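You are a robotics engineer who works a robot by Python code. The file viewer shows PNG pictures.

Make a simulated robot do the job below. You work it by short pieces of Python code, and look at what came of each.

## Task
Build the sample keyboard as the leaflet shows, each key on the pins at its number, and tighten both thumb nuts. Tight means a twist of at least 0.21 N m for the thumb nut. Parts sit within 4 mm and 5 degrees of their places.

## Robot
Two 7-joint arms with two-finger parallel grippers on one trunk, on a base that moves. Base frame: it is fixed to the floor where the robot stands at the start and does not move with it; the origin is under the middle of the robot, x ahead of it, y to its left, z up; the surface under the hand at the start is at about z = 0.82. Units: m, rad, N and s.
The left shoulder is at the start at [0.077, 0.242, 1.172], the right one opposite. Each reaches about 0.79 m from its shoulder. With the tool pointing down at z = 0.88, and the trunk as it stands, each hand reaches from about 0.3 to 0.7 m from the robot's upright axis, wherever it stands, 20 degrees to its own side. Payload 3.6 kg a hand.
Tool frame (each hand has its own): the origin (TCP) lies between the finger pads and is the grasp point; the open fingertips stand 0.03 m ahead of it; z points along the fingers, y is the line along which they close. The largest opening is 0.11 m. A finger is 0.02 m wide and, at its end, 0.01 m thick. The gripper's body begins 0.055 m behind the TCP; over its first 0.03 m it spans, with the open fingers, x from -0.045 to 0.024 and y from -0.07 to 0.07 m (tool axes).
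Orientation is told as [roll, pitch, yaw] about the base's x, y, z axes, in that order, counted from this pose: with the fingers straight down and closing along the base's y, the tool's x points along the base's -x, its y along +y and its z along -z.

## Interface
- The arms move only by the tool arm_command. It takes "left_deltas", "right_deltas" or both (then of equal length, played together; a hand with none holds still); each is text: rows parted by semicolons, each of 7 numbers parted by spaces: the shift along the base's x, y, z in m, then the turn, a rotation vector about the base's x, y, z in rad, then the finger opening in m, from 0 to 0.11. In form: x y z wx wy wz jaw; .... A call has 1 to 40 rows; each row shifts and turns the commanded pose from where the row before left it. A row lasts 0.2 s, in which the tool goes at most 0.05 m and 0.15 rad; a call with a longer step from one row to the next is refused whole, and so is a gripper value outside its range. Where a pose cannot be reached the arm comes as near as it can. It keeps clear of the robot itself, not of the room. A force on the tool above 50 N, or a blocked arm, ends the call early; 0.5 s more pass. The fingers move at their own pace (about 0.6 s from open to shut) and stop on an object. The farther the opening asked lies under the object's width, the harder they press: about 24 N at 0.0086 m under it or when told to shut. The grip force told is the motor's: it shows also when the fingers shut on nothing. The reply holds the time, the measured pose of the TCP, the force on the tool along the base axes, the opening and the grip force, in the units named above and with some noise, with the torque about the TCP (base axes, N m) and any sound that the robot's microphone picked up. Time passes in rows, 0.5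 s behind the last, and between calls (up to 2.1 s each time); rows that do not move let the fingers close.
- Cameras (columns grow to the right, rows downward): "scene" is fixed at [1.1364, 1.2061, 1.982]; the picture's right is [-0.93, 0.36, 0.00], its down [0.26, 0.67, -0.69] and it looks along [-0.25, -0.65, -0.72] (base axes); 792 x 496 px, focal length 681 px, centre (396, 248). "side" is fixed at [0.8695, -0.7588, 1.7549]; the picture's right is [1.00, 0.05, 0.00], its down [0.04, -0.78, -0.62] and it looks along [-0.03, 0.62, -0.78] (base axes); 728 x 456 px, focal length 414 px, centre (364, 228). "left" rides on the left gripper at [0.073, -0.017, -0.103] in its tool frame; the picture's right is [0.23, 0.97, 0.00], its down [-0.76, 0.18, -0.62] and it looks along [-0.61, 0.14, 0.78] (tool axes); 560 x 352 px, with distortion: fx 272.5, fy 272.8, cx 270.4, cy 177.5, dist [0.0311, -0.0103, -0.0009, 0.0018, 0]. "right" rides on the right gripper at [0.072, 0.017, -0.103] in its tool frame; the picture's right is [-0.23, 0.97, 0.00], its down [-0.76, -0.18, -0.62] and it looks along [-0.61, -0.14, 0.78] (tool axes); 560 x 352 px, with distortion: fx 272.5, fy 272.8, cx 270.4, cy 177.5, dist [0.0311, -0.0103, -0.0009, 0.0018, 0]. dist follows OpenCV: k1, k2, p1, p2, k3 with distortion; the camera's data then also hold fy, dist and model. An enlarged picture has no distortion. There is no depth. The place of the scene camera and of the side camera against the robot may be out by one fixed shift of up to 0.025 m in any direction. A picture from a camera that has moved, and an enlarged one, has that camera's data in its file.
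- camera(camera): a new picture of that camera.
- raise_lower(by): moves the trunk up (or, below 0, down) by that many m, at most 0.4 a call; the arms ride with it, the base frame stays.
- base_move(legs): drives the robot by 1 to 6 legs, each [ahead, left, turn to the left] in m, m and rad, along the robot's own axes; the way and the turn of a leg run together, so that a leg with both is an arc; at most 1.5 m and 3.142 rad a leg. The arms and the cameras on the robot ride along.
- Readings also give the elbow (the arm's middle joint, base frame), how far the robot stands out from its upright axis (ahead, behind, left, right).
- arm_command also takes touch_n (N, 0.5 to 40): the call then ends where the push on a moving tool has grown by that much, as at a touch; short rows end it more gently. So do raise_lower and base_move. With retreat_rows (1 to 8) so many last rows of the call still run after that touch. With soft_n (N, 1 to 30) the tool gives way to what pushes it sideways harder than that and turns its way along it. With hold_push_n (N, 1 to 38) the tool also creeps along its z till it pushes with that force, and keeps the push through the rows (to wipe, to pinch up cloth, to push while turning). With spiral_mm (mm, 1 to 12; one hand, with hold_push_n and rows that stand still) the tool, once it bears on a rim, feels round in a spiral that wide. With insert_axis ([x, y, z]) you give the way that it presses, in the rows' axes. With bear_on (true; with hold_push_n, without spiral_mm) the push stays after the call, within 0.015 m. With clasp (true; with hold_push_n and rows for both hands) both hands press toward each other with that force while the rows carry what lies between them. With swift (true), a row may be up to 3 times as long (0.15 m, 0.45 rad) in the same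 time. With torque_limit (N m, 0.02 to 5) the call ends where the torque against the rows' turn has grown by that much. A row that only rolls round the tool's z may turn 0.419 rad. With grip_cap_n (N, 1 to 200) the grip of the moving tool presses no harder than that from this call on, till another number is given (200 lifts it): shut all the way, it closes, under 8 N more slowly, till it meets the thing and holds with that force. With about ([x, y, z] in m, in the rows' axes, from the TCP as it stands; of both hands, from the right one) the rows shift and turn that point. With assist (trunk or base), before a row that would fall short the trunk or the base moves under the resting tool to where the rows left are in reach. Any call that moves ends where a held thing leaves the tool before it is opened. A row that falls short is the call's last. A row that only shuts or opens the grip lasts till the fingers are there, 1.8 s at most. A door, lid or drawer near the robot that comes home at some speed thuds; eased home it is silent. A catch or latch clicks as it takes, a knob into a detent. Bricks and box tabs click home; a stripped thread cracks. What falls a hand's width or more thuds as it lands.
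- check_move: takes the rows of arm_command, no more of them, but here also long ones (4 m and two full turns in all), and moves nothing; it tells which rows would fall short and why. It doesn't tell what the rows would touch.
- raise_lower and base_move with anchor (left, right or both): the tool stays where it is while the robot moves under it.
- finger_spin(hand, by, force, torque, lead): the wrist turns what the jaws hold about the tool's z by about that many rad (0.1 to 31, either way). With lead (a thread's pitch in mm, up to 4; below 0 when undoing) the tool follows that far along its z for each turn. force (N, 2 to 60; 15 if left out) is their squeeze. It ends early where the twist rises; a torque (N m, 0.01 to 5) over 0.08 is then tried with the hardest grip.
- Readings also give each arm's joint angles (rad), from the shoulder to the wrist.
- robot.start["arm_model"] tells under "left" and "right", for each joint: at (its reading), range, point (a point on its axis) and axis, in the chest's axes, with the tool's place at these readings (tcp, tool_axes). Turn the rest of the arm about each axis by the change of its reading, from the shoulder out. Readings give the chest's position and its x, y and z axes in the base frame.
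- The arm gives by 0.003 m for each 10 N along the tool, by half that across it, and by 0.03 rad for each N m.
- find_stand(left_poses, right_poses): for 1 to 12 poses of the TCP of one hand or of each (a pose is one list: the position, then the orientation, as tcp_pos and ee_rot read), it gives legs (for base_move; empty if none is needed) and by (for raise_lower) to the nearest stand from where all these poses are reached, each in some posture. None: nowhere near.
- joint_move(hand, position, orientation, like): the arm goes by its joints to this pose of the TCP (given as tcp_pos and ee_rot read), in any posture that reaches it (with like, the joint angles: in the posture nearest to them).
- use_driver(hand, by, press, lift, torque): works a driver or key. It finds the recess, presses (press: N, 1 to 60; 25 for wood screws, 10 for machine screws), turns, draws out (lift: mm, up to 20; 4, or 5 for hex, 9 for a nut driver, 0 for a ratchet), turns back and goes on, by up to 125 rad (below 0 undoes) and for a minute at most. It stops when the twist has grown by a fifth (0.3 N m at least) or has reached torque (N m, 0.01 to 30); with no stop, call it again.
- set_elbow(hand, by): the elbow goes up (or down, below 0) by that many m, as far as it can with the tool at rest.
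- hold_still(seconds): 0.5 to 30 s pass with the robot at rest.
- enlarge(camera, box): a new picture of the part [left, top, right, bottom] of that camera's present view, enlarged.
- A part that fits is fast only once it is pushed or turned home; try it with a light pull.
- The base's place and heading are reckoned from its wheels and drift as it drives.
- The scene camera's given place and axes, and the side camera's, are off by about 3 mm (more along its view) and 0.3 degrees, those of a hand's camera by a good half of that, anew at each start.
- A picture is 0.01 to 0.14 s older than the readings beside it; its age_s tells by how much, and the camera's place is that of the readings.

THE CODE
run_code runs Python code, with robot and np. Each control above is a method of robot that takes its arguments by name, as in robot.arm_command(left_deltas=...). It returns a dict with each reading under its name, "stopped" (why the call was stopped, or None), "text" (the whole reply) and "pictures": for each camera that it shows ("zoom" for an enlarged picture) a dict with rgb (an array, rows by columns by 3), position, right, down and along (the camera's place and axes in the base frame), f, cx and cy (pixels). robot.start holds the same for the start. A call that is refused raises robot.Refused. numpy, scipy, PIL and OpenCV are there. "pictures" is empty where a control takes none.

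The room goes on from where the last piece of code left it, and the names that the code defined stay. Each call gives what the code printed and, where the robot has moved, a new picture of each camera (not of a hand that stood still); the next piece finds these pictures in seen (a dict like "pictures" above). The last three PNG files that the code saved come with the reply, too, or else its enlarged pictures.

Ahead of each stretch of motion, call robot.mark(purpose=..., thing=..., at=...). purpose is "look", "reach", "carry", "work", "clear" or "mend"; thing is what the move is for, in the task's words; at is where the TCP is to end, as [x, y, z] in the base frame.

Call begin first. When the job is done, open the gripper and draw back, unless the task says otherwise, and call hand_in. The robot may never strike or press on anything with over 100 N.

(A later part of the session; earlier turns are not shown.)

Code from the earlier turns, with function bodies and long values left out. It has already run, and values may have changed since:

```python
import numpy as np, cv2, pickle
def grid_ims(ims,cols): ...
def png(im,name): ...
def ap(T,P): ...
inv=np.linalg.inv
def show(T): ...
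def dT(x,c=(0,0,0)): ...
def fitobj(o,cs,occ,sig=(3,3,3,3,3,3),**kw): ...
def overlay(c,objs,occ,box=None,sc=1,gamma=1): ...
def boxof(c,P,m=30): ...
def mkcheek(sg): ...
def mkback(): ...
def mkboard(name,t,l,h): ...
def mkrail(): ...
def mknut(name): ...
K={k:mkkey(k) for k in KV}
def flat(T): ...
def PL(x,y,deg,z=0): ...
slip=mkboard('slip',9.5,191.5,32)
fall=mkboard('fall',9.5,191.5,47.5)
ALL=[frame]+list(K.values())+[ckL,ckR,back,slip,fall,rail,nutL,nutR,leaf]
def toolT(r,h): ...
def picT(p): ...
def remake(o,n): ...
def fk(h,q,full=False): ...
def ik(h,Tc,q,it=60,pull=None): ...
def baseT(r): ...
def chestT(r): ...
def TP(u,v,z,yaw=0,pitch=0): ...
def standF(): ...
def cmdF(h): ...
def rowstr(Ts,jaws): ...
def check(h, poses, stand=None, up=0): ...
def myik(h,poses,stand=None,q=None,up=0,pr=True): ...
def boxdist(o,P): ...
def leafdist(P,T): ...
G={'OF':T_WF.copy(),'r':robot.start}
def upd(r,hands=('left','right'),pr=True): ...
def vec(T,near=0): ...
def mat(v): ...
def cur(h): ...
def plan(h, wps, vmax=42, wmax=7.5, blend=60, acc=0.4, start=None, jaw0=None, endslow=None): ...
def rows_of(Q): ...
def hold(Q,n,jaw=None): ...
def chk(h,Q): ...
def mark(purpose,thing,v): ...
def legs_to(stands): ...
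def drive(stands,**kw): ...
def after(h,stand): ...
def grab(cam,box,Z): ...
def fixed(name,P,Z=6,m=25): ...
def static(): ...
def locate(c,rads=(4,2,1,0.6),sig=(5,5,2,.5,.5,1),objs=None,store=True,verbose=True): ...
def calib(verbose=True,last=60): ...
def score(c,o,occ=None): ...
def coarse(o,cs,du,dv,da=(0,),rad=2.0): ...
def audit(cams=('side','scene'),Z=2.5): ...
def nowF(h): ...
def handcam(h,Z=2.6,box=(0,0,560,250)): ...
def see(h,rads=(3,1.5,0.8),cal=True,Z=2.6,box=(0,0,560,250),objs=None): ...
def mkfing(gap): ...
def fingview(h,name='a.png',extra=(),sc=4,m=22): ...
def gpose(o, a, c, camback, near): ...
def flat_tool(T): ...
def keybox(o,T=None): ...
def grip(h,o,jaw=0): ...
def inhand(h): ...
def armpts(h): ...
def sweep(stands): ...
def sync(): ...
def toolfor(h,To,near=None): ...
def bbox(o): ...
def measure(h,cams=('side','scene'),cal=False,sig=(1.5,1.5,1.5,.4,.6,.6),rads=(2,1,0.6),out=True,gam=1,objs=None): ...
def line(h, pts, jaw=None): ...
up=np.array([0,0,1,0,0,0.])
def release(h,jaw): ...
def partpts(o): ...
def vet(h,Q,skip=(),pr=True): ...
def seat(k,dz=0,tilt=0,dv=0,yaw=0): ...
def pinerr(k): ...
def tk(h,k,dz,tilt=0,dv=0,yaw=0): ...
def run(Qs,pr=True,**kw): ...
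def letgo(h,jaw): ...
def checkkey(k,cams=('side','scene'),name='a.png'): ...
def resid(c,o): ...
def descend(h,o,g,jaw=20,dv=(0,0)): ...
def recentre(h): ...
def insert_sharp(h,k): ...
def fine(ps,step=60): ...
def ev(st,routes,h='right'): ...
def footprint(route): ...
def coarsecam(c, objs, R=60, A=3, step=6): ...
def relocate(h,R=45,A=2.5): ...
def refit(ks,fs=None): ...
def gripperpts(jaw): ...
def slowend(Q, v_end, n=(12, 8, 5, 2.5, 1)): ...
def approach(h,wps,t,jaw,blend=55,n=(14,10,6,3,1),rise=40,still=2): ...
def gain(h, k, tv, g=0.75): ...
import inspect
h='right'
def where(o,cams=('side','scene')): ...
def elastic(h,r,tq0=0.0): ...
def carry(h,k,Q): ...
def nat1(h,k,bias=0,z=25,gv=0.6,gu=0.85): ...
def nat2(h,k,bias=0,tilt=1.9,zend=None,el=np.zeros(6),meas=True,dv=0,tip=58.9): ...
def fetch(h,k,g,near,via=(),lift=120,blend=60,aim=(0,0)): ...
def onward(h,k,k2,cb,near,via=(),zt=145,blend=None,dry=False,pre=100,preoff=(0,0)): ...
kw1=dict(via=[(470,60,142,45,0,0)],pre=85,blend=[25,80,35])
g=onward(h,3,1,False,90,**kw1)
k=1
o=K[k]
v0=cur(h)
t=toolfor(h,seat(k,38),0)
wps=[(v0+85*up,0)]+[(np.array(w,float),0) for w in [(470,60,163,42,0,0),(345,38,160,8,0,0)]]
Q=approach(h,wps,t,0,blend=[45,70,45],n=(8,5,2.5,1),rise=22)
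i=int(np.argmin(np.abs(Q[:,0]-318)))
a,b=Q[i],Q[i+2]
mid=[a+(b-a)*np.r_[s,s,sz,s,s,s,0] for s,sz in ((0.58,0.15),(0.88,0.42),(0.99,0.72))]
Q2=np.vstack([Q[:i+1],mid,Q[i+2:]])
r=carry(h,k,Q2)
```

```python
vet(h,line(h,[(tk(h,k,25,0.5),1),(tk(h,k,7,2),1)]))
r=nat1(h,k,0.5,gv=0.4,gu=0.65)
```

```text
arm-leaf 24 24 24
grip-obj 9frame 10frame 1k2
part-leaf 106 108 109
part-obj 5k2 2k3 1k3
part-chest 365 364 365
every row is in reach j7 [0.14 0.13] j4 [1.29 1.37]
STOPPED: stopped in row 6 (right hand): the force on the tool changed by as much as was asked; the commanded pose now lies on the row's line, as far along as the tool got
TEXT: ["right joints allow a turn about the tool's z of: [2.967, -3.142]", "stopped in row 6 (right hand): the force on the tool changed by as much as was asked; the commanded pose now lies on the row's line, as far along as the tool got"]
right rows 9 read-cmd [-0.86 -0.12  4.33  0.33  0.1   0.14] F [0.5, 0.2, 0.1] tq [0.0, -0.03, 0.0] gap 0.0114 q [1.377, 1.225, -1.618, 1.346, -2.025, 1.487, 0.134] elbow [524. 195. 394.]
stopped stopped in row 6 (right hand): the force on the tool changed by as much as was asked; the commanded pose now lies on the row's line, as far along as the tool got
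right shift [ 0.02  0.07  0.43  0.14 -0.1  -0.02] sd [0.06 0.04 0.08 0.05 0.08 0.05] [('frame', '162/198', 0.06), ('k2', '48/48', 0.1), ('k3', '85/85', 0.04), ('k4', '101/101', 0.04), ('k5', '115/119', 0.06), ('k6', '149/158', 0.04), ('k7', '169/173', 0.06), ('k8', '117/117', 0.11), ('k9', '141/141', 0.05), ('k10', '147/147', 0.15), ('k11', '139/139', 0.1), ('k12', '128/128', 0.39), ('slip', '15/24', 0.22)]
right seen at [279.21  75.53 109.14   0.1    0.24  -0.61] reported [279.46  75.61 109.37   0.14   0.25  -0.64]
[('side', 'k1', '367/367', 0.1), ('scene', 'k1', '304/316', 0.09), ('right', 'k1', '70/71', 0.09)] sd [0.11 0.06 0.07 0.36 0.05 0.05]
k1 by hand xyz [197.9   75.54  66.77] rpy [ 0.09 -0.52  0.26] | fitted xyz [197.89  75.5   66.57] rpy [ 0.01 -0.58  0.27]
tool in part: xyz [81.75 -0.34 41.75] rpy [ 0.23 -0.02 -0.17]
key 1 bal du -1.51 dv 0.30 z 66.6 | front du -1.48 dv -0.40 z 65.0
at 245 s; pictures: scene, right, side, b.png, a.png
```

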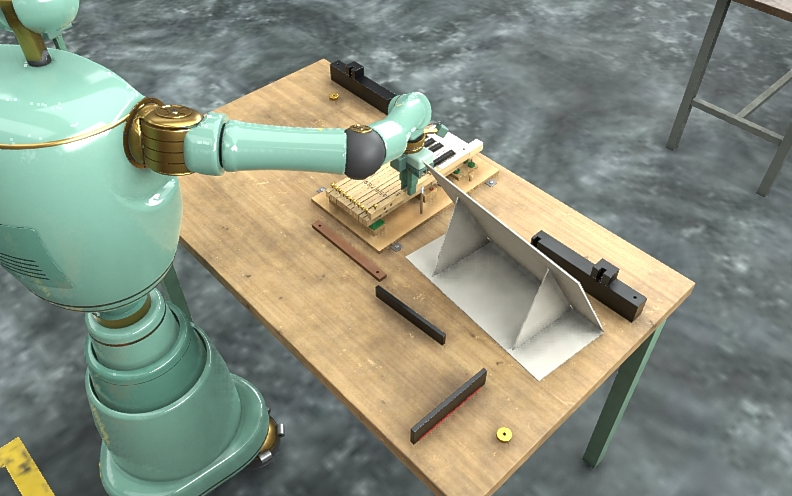

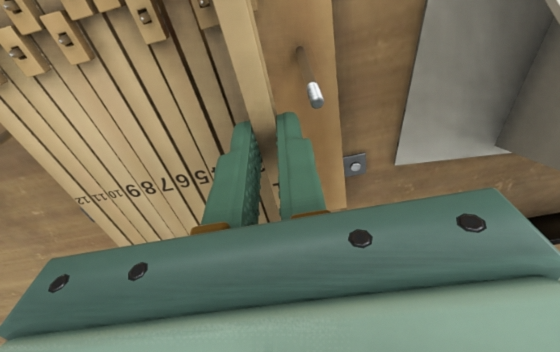

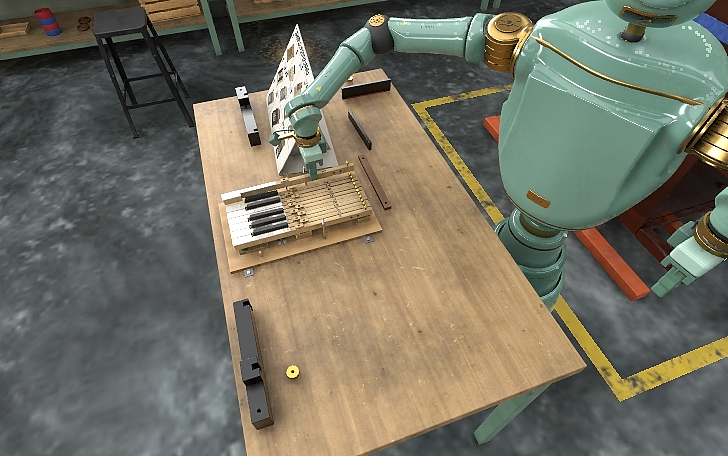

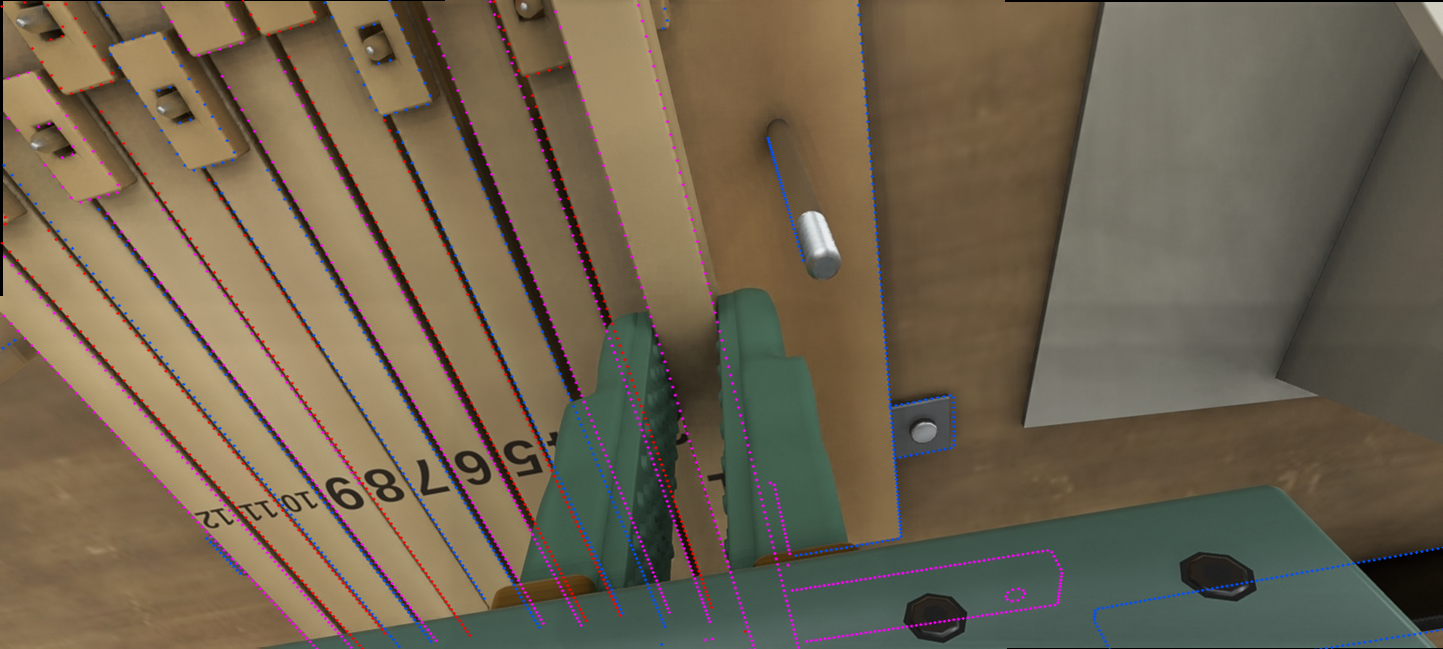

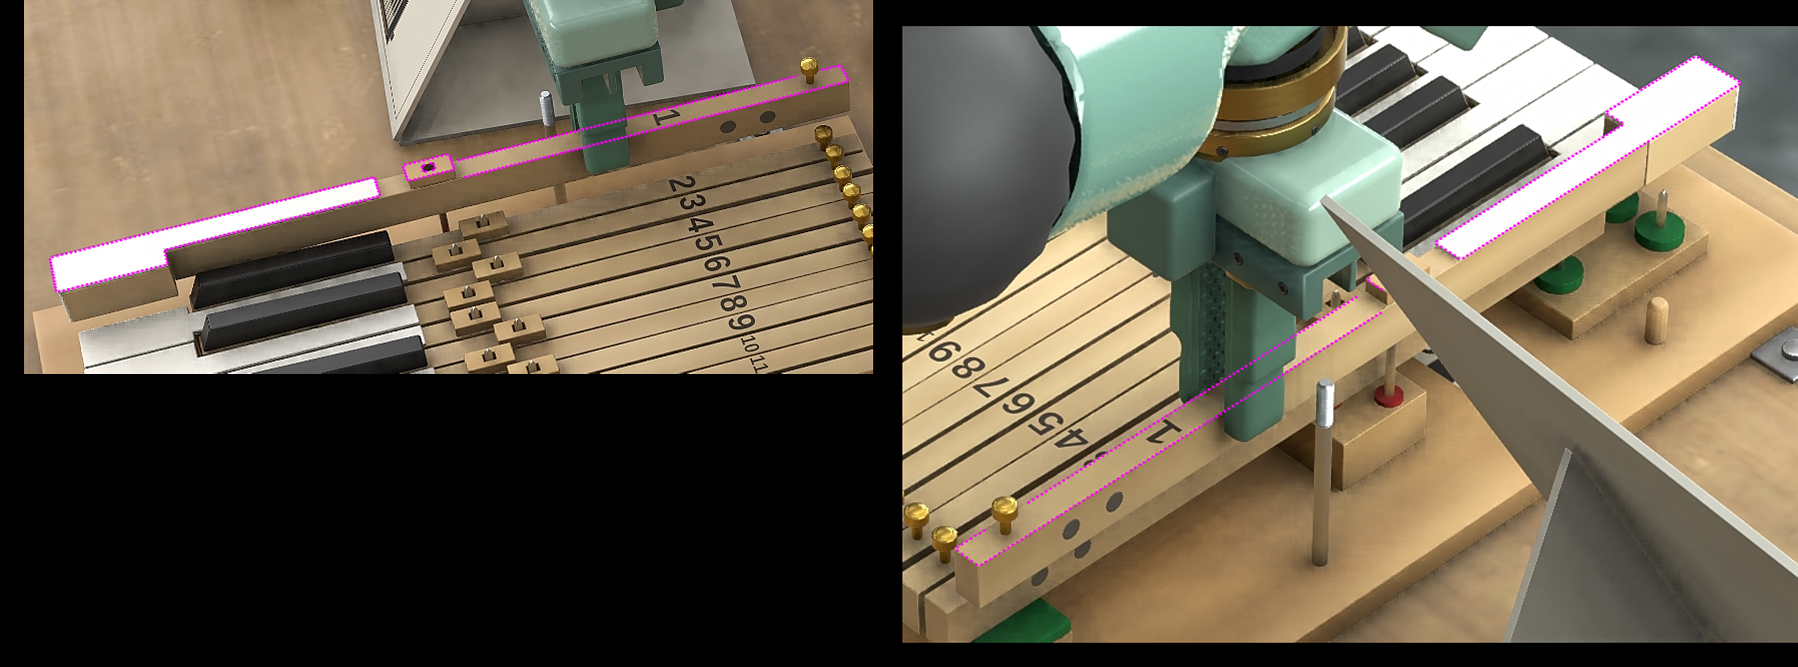

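```python
def f(dz,tl):
    T=seat(k,dz,tl,0.05,-0.03); T[0,3]-=0.1; return toolfor(h,T)
Q=hold(line(h,[(f(30,0.6),2),(f(28,0.6),2),(f(25,0.7),2)]),2)
mark('work','key 1',tk(h,k,7,2)); r=run({h:Q},touch_n=4.0)
c,fs=measure(h); pinerr(k)
```

```text
TEXT: ["right joints allow a turn about the tool's z of: [2.967, -3.142]"]
right rows 8 read-cmd [-1.08  1.56 -0.08 -0.11 -0.08 -0.03] F [-0.13, 0.54, -0.57] tq [0.01, -0.02, 0.0] gap 0.0114 q [1.368, 1.222, -1.618, 1.342, -2.023, 1.478, 0.148] elbow [521. 194. 394.]
right shift [-0.79 -0.12  0.63  0.14 -0.02 -0.06] sd [0.06 0.04 0.07 0.05 0.08 0.05] [('frame', '135/165', 0.06), ('k2', '47/47', 0.09), ('k3', '82/82', 0.05), ('k4', '99/99', 0.05), ('k5', '113/117', 0.06), ('k6', '147/155', 0.04), ('k7', '167/171', 0.06), ('k8', '114/114', 0.1), ('k9', '134/134', 0.06), ('k10', '142/142', 0.18), ('k11', '132/132', 0.11), ('k12', '122/122', 0.38), ('slip', '17/23', 0.18), ('rail', '1/9', 0.47)]
right seen at [279.73  74.65 105.27  -0.34   0.23  -0.77] reported [279.7   76.5  104.79  -0.27   0.16  -0.79]
[('side', 'k1', '366/366', 0.09), ('scene', 'k1', '299/321', 0.07), ('right', 'k1', '70/71', 0.08)] sd [0.11 0.05 0.07 0.36 0.05 0.05]
k1 by hand xyz [198.53  75.24  62.47] rpy [ 0.   -0.74 -0.18] | fitted xyz [198.59  75.31  62.66] rpy [-0.08 -0.67 -0.24]
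tool in part: xyz [81.63 -0.38 41.66] rpy [ 0.31 -0.1  -0.11]
key 1 bal du -0.81 dv 0.11 z 62.7 | front du -0.82 dv 0.74 z 60.9
at 247 s; pictures: scene, right, side, b.png, a.png
```

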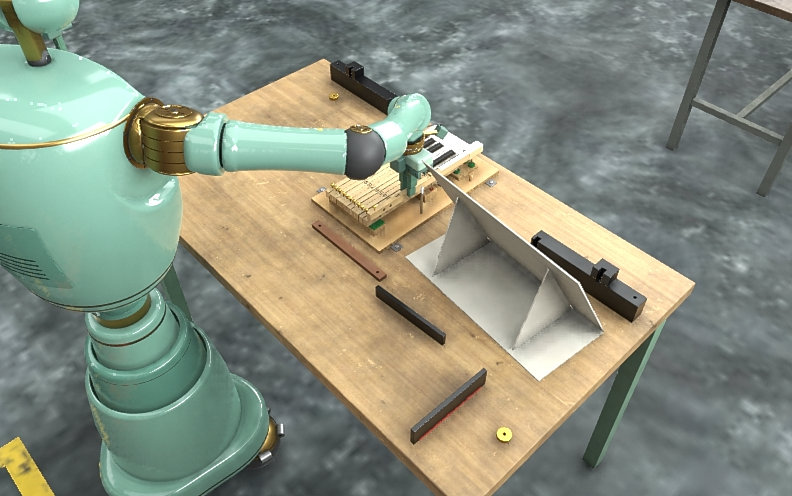

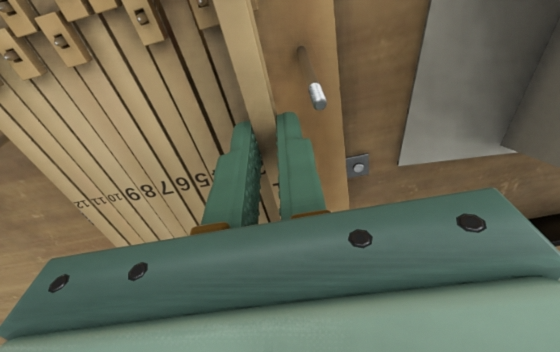

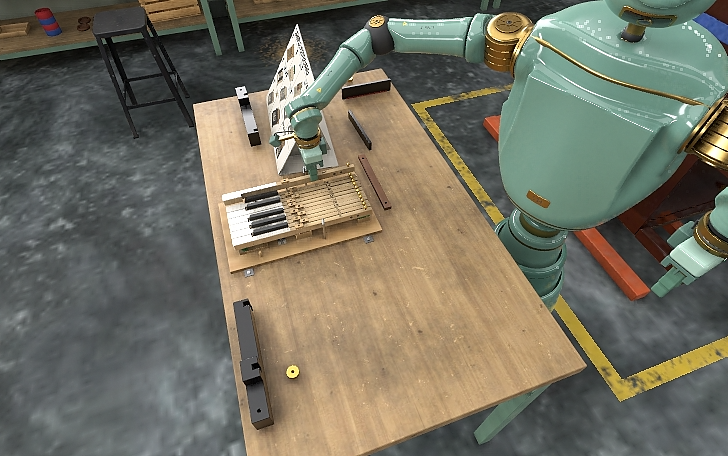

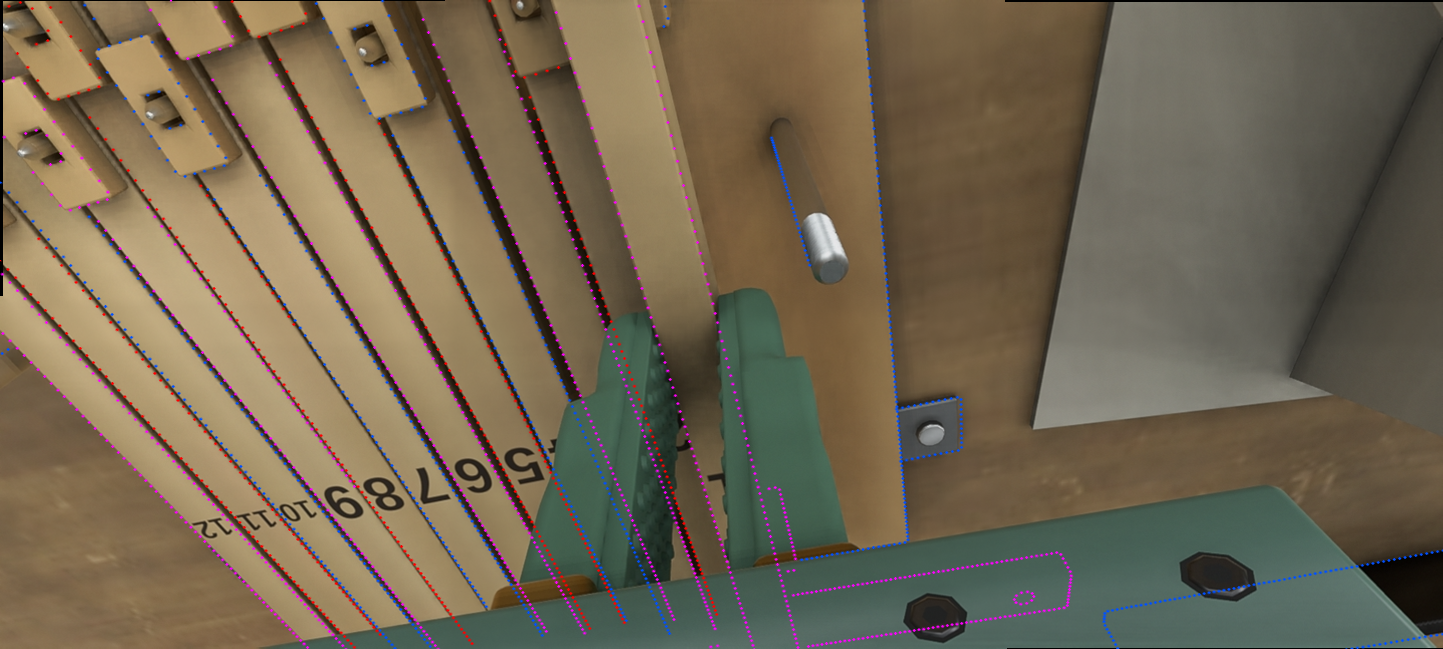

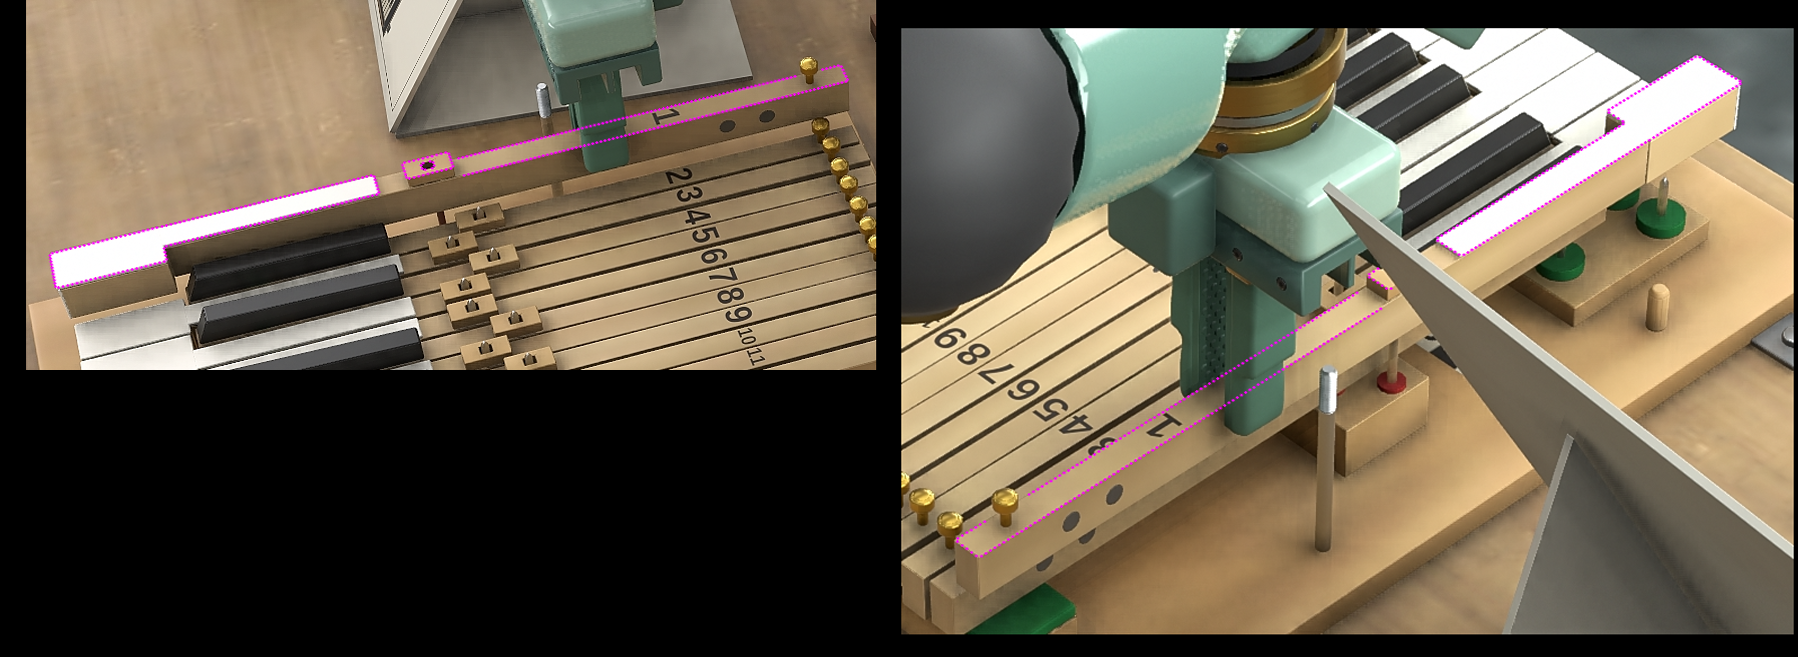

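```python
r=nat2(h,k,0.5,dv=0.05,tip=59.6,tilt=1.9,el=np.r_[0.15,0,0,0,0,0])
```

```text
zend 8.35750522801942
TEXT: ["right joints allow a turn about the tool's z of: [2.967, -3.142]"]
right rows 12 read-cmd [ 1.17 -0.19 -0.24 -0.16  0.19  0.56] F [-0.52, -0.01, -0.21] tq [-0.02, 0.01, 0.04] gap 0.0114 q [1.332, 1.197, -1.616, 1.306, -2.004, 1.445, 0.148] elbow [523. 192. 382.]
stopped None 
right shift [ 0.7  -0.67 -1.04 -0.29  0.09  0.05] sd [0.07 0.04 0.07 0.05 0.08 0.06] [('frame', '122/153', 0.02), ('k2', '54/56', 0.09), ('k3', '67/67', 0.06), ('k4', '99/102', 0.02), ('k5', '115/123', 0.07), ('k6', '143/148', 0.06), ('k7', '153/153', 0.07), ('k8', '73/73', 0.15), ('k9', '104/104', 0.06), ('k10', '116/116', 0.14), ('k11', '104/104', 0.06), ('k12', '89/89', 0.48), ('slip', '9/9', 0.15)]
right seen at [280.89  74.15  88.57  -0.39   0.33  -1.39] reported [281.29  76.3   88.88  -0.35   0.43  -1.46]
[('side', 'k1', '314/315', 0.06), ('scene', 'k1', '286/307', 0.06), ('right', 'k1', '69/70', 0.09)] sd [0.11 0.05 0.06 0.36 0.05 0.05]
k1 by hand xyz [200.22  74.95  45.08] rpy [ 0.03 -1.29 -0.28] | fitted xyz [200.2   74.9   44.86] rpy [-0.05 -1.35 -0.26]
tool in part: xyz [81.7  -0.42 41.8 ] rpy [ 0.39 -0.04 -0.13]
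key 1 bal du 0.80 dv -0.30 z 44.9 | front du 0.82 dv 0.38 z 41.3
at 249 s; pictures: scene, right, side, b.png, a.png
```

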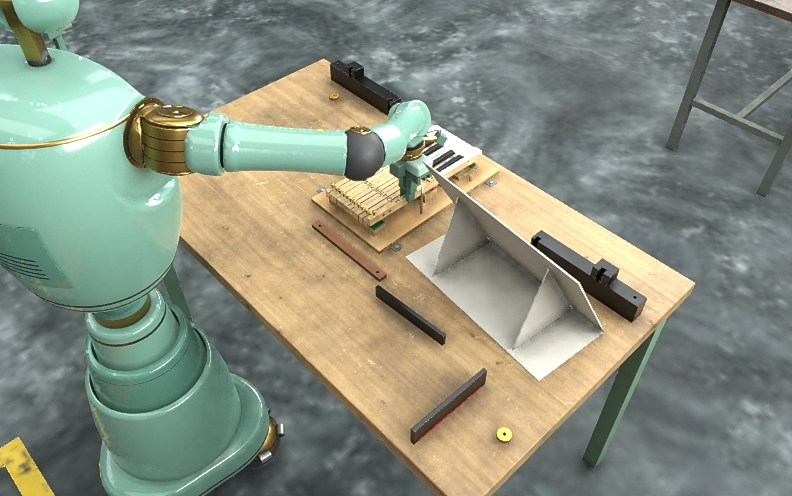

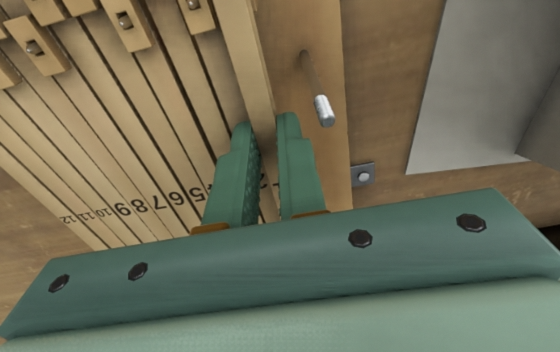

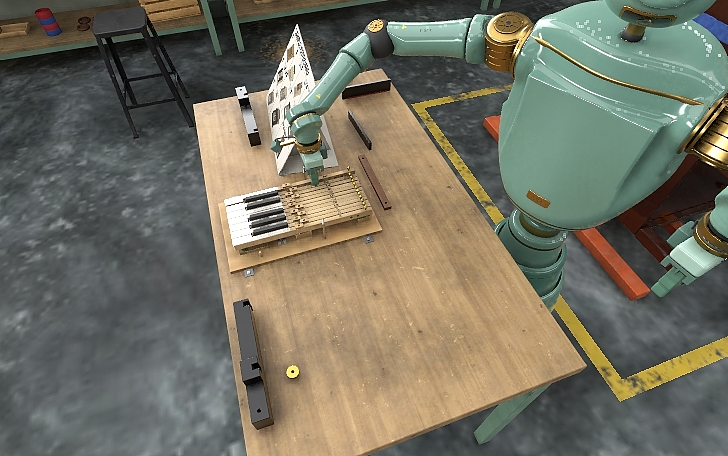

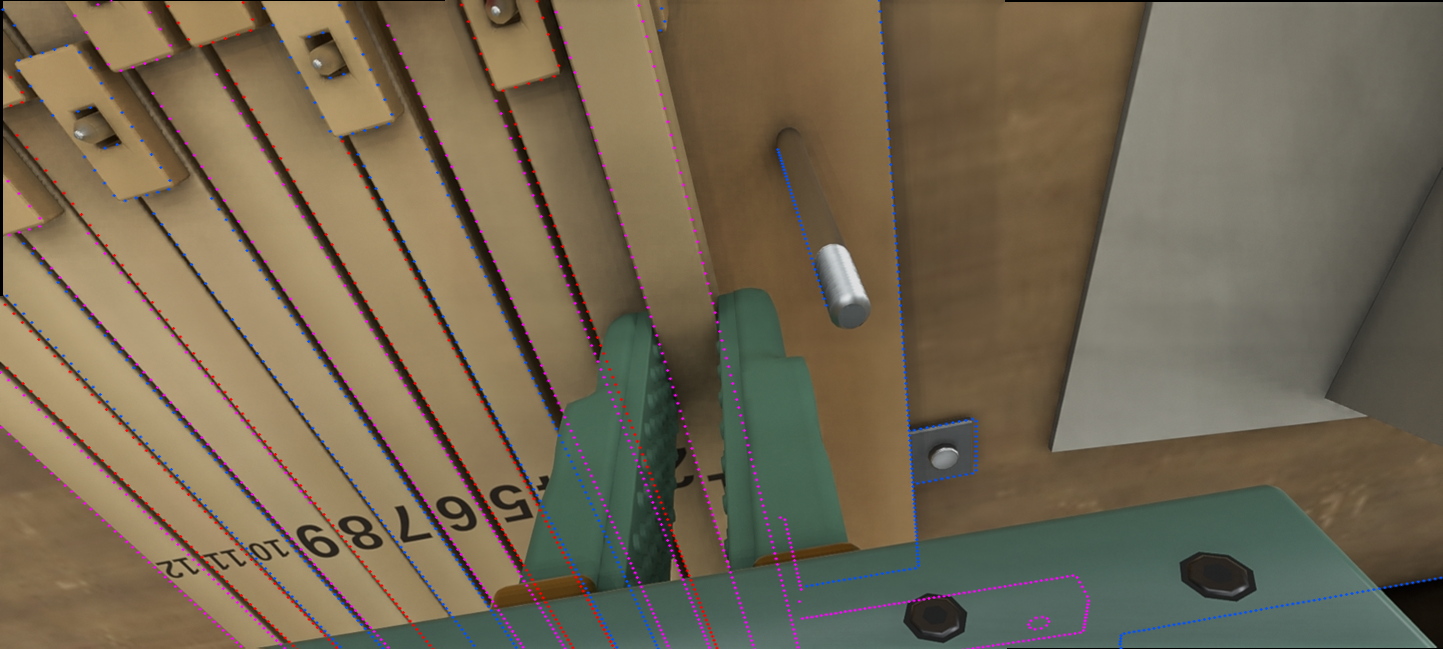

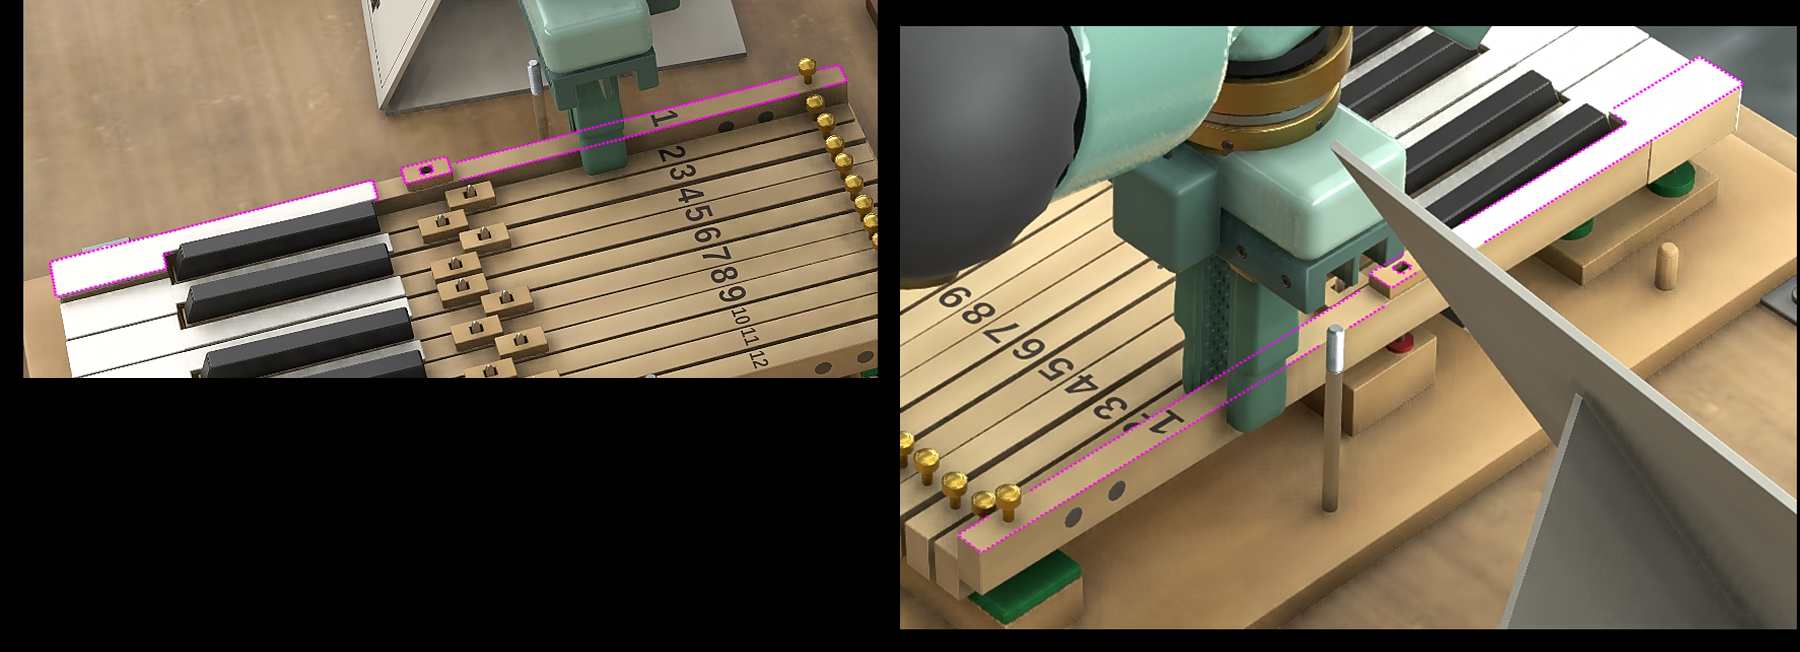

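```python
for o in (slip,fall):
    fs=[fixed(n,bbox(o)) for n in ('side','scene')]
    x,sd,info=fitobj(o,fs,ALL,sig=(2,2,0.05,1.5,0.02,0.02),rads=(3,1.5,0.8),verbose=False); print(o.name,show(o.T),info,o.boxes)
    png(grid_ims([overlay(c,[o],ALL,boxof(c,bbox(o),60),1.6,0.6) for c in fs],2),'a.png' if o is slip else 'b.png')
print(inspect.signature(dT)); 
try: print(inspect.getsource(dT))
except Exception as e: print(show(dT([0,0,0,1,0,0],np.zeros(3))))
```

```text
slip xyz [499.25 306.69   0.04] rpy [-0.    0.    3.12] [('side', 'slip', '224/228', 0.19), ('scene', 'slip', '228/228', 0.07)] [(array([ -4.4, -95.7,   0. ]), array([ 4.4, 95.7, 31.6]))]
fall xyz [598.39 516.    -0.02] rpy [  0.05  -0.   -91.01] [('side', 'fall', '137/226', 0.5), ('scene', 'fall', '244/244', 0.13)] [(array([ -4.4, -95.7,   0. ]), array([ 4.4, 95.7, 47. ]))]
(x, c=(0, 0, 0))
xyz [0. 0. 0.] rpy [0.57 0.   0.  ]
at 249 s; pictures: a.png, b.png
```

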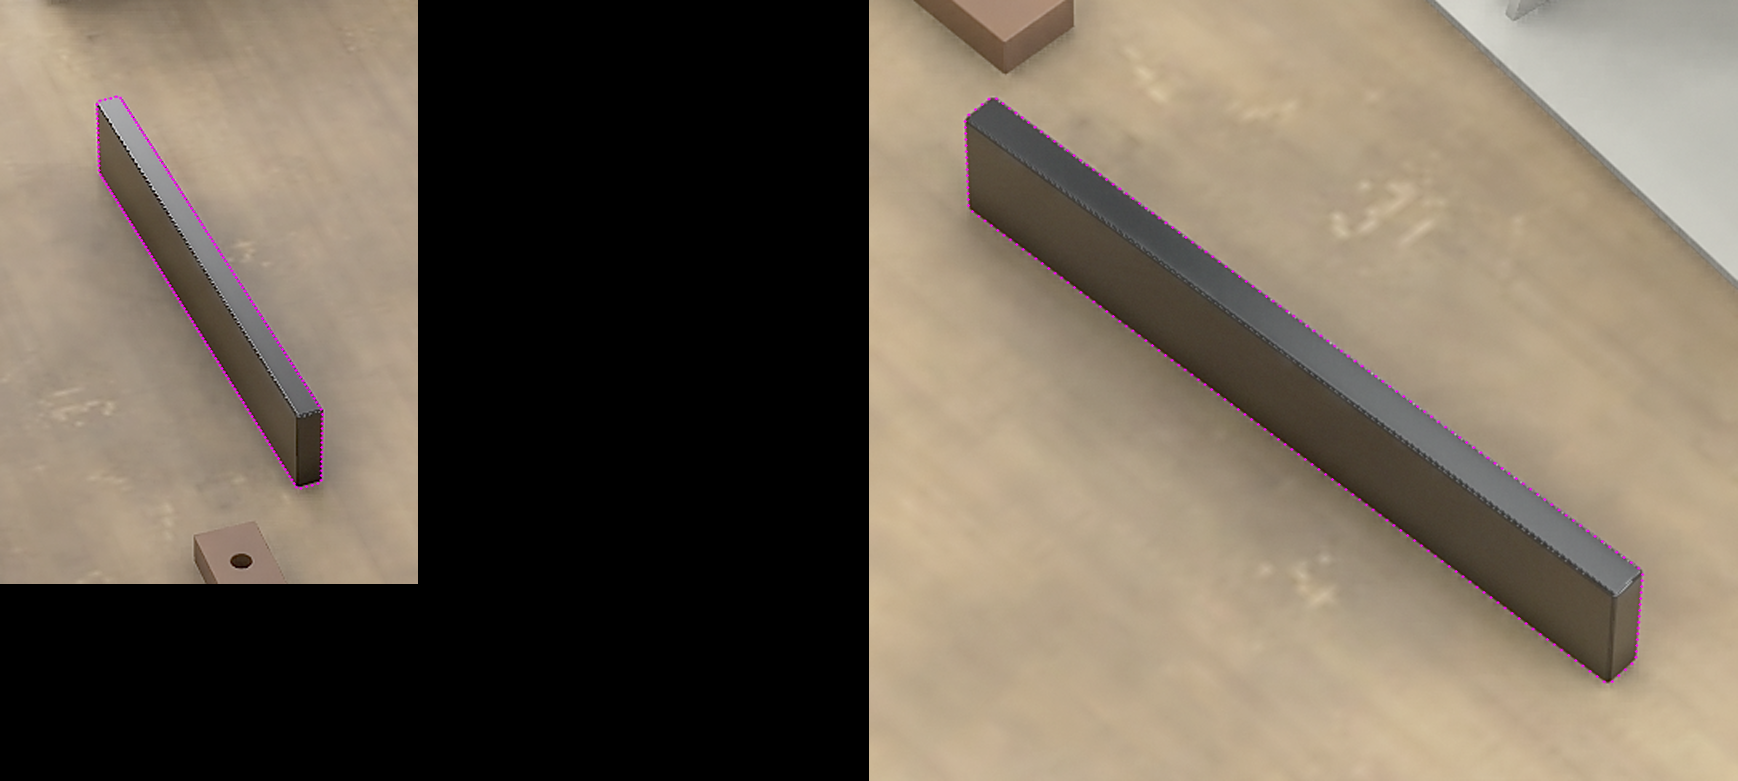

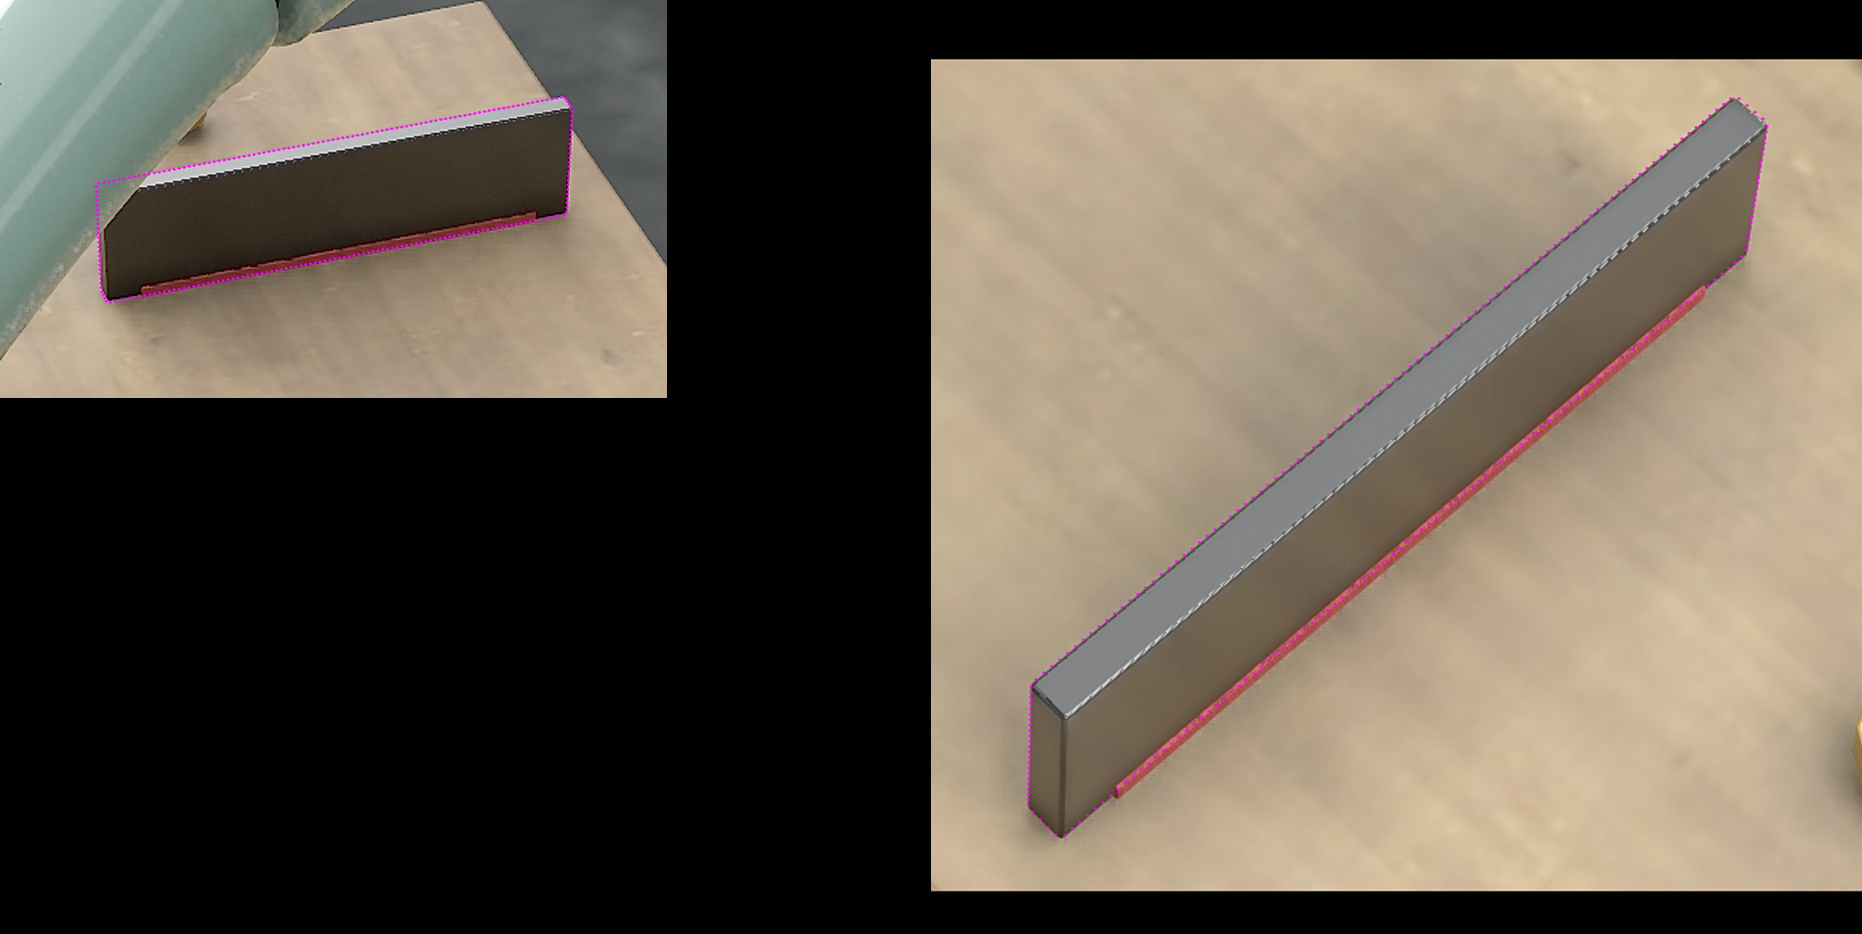

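```python
z1=robot.enlarge(camera='side',box=[0,0,364,228]); z2=robot.enlarge(camera='scene',box=[476,0,792,248])
print(G['r']['text'][-900:])
```

```text
ft_mean force: [0.0, 0.11, -0.05]
left_torque: [0.0, -0.02, 0.01]
left_finger_gap: 0.0296
left_finger_force: 0.0
left_joint angles: [2.091, 1.271, -1.698, 2.32, 2.56, -2.08, -0.072]
left_elbow: [1.6565, -0.4042, 1.2969]
right_tcp_pos: [0.6909, 0.0962, 0.9068]
right_ee_rot: [0.006, -0.027, 0.376]
right_wrist_force: [-0.6, 0.3, 0.7]
right_mean force: [-0.52, -0.01, -0.21]
right_torque: [-0.02, 0.01, 0.04]
right_finger_gap: 0.0114
right_finger_force: 24.0
right_joint angles: [1.332, 1.197, -1.616, 1.306, -2.004, 1.445, 0.148]
right_elbow: [0.87, 0.2953, 1.2021]
right joints allow a turn about the tool's z of: [2.967, -3.142]
trunk travel left (down, up): [-0.367, 0.396]
robot x, y, heading: [1.3715, 0.0803, -2.319]
stands out: [0.539, 0.328, 0.596, 0.591]
chest position: [1.3529, 0.0516, 1.2525]
chest axes: [[-0.6745, -0.7322, -0.0946], [0.7355, -0.6776, 0.0002], [-0.0642, -0.0695, 0.9955]]
at 249 s; pictures: 1402_zoom.png, 1403_zoom.png
```

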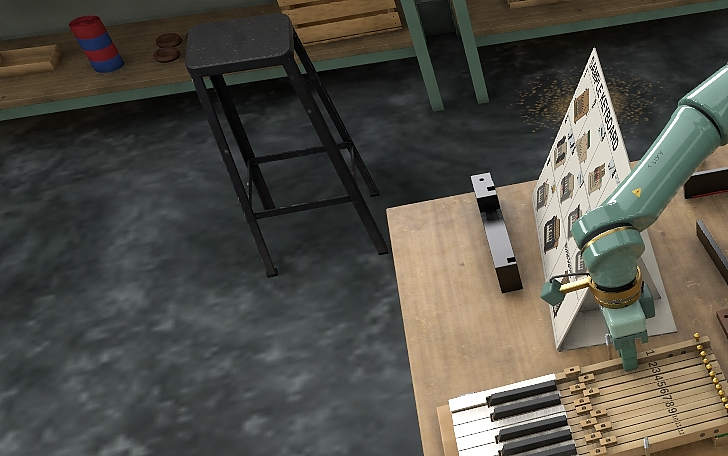

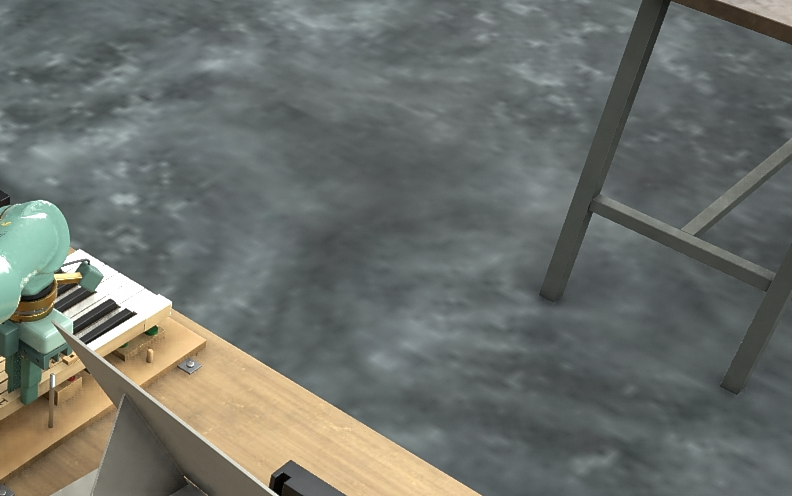

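```python
def floorpt(z,px,zz=-820):
    p=z['pictures']['zoom']; R=np.array([p['right'],p['down'],p['along']]); d=R.T@np.array([(px[0]-p['cx'])/p['f'],(px[1]-p['cy'])/p['f'],1]); o=np.array(p['position'])*1000
    s=(zz+820-o[2])/d[2]; return np.round(ap(inv(G['OF']),o+s*d))
for nm,px in dict(stool1=(272,275),stool2=(384,252),stool3=(375,195),bench1=(437,109),bench2=(483,101)).items(): print(nm,floorpt(z1,px))
print('shelf edge',floorpt(z1,(0,120),-700),floorpt(z1,(410,55),-700))
for nm,px in dict(t1=(552,298),t2=(733,390)).items(): print(nm,floorpt(z2,px))
print(standF(),G['OF'])
z3=robot.enlarge(camera='side',box=[200,0,564,228]); z4=robot.enlarge(camera='scene',box=[396,248,792,496])
```

```text
stool1 [-591. 1731. -820.]
stool2 [-234. 1736. -820.]
stool3 [-239. 2083. -820.]
bench1 [  42. 2615. -820.]
bench2 [ 228. 2618. -820.]
shelf edge [-1500.  2829.  -700.] [  -8. 2849. -700.]
t1 [-1590.   -39.  -820.]
t2 [-1588.   406.  -820.]
[[  -0.905     0.4255   -0.0001  907.7417]
 [  -0.4255   -0.905    -0.     -194.7528]
 [  -0.0001    0.        1.     -820.0913]
 [   0.        0.        0.        1.    ]] [[  0.9275  -0.3738   0.0001 456.8421]
 [  0.3738   0.9275   0.0001 -78.3417]
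 [ -0.0001  -0.       1.     820.1873]
 [  0.       0.       0.       1.    ]]
at 249 s; pictures: 1404_zoom.png, 1405_zoom.png
```

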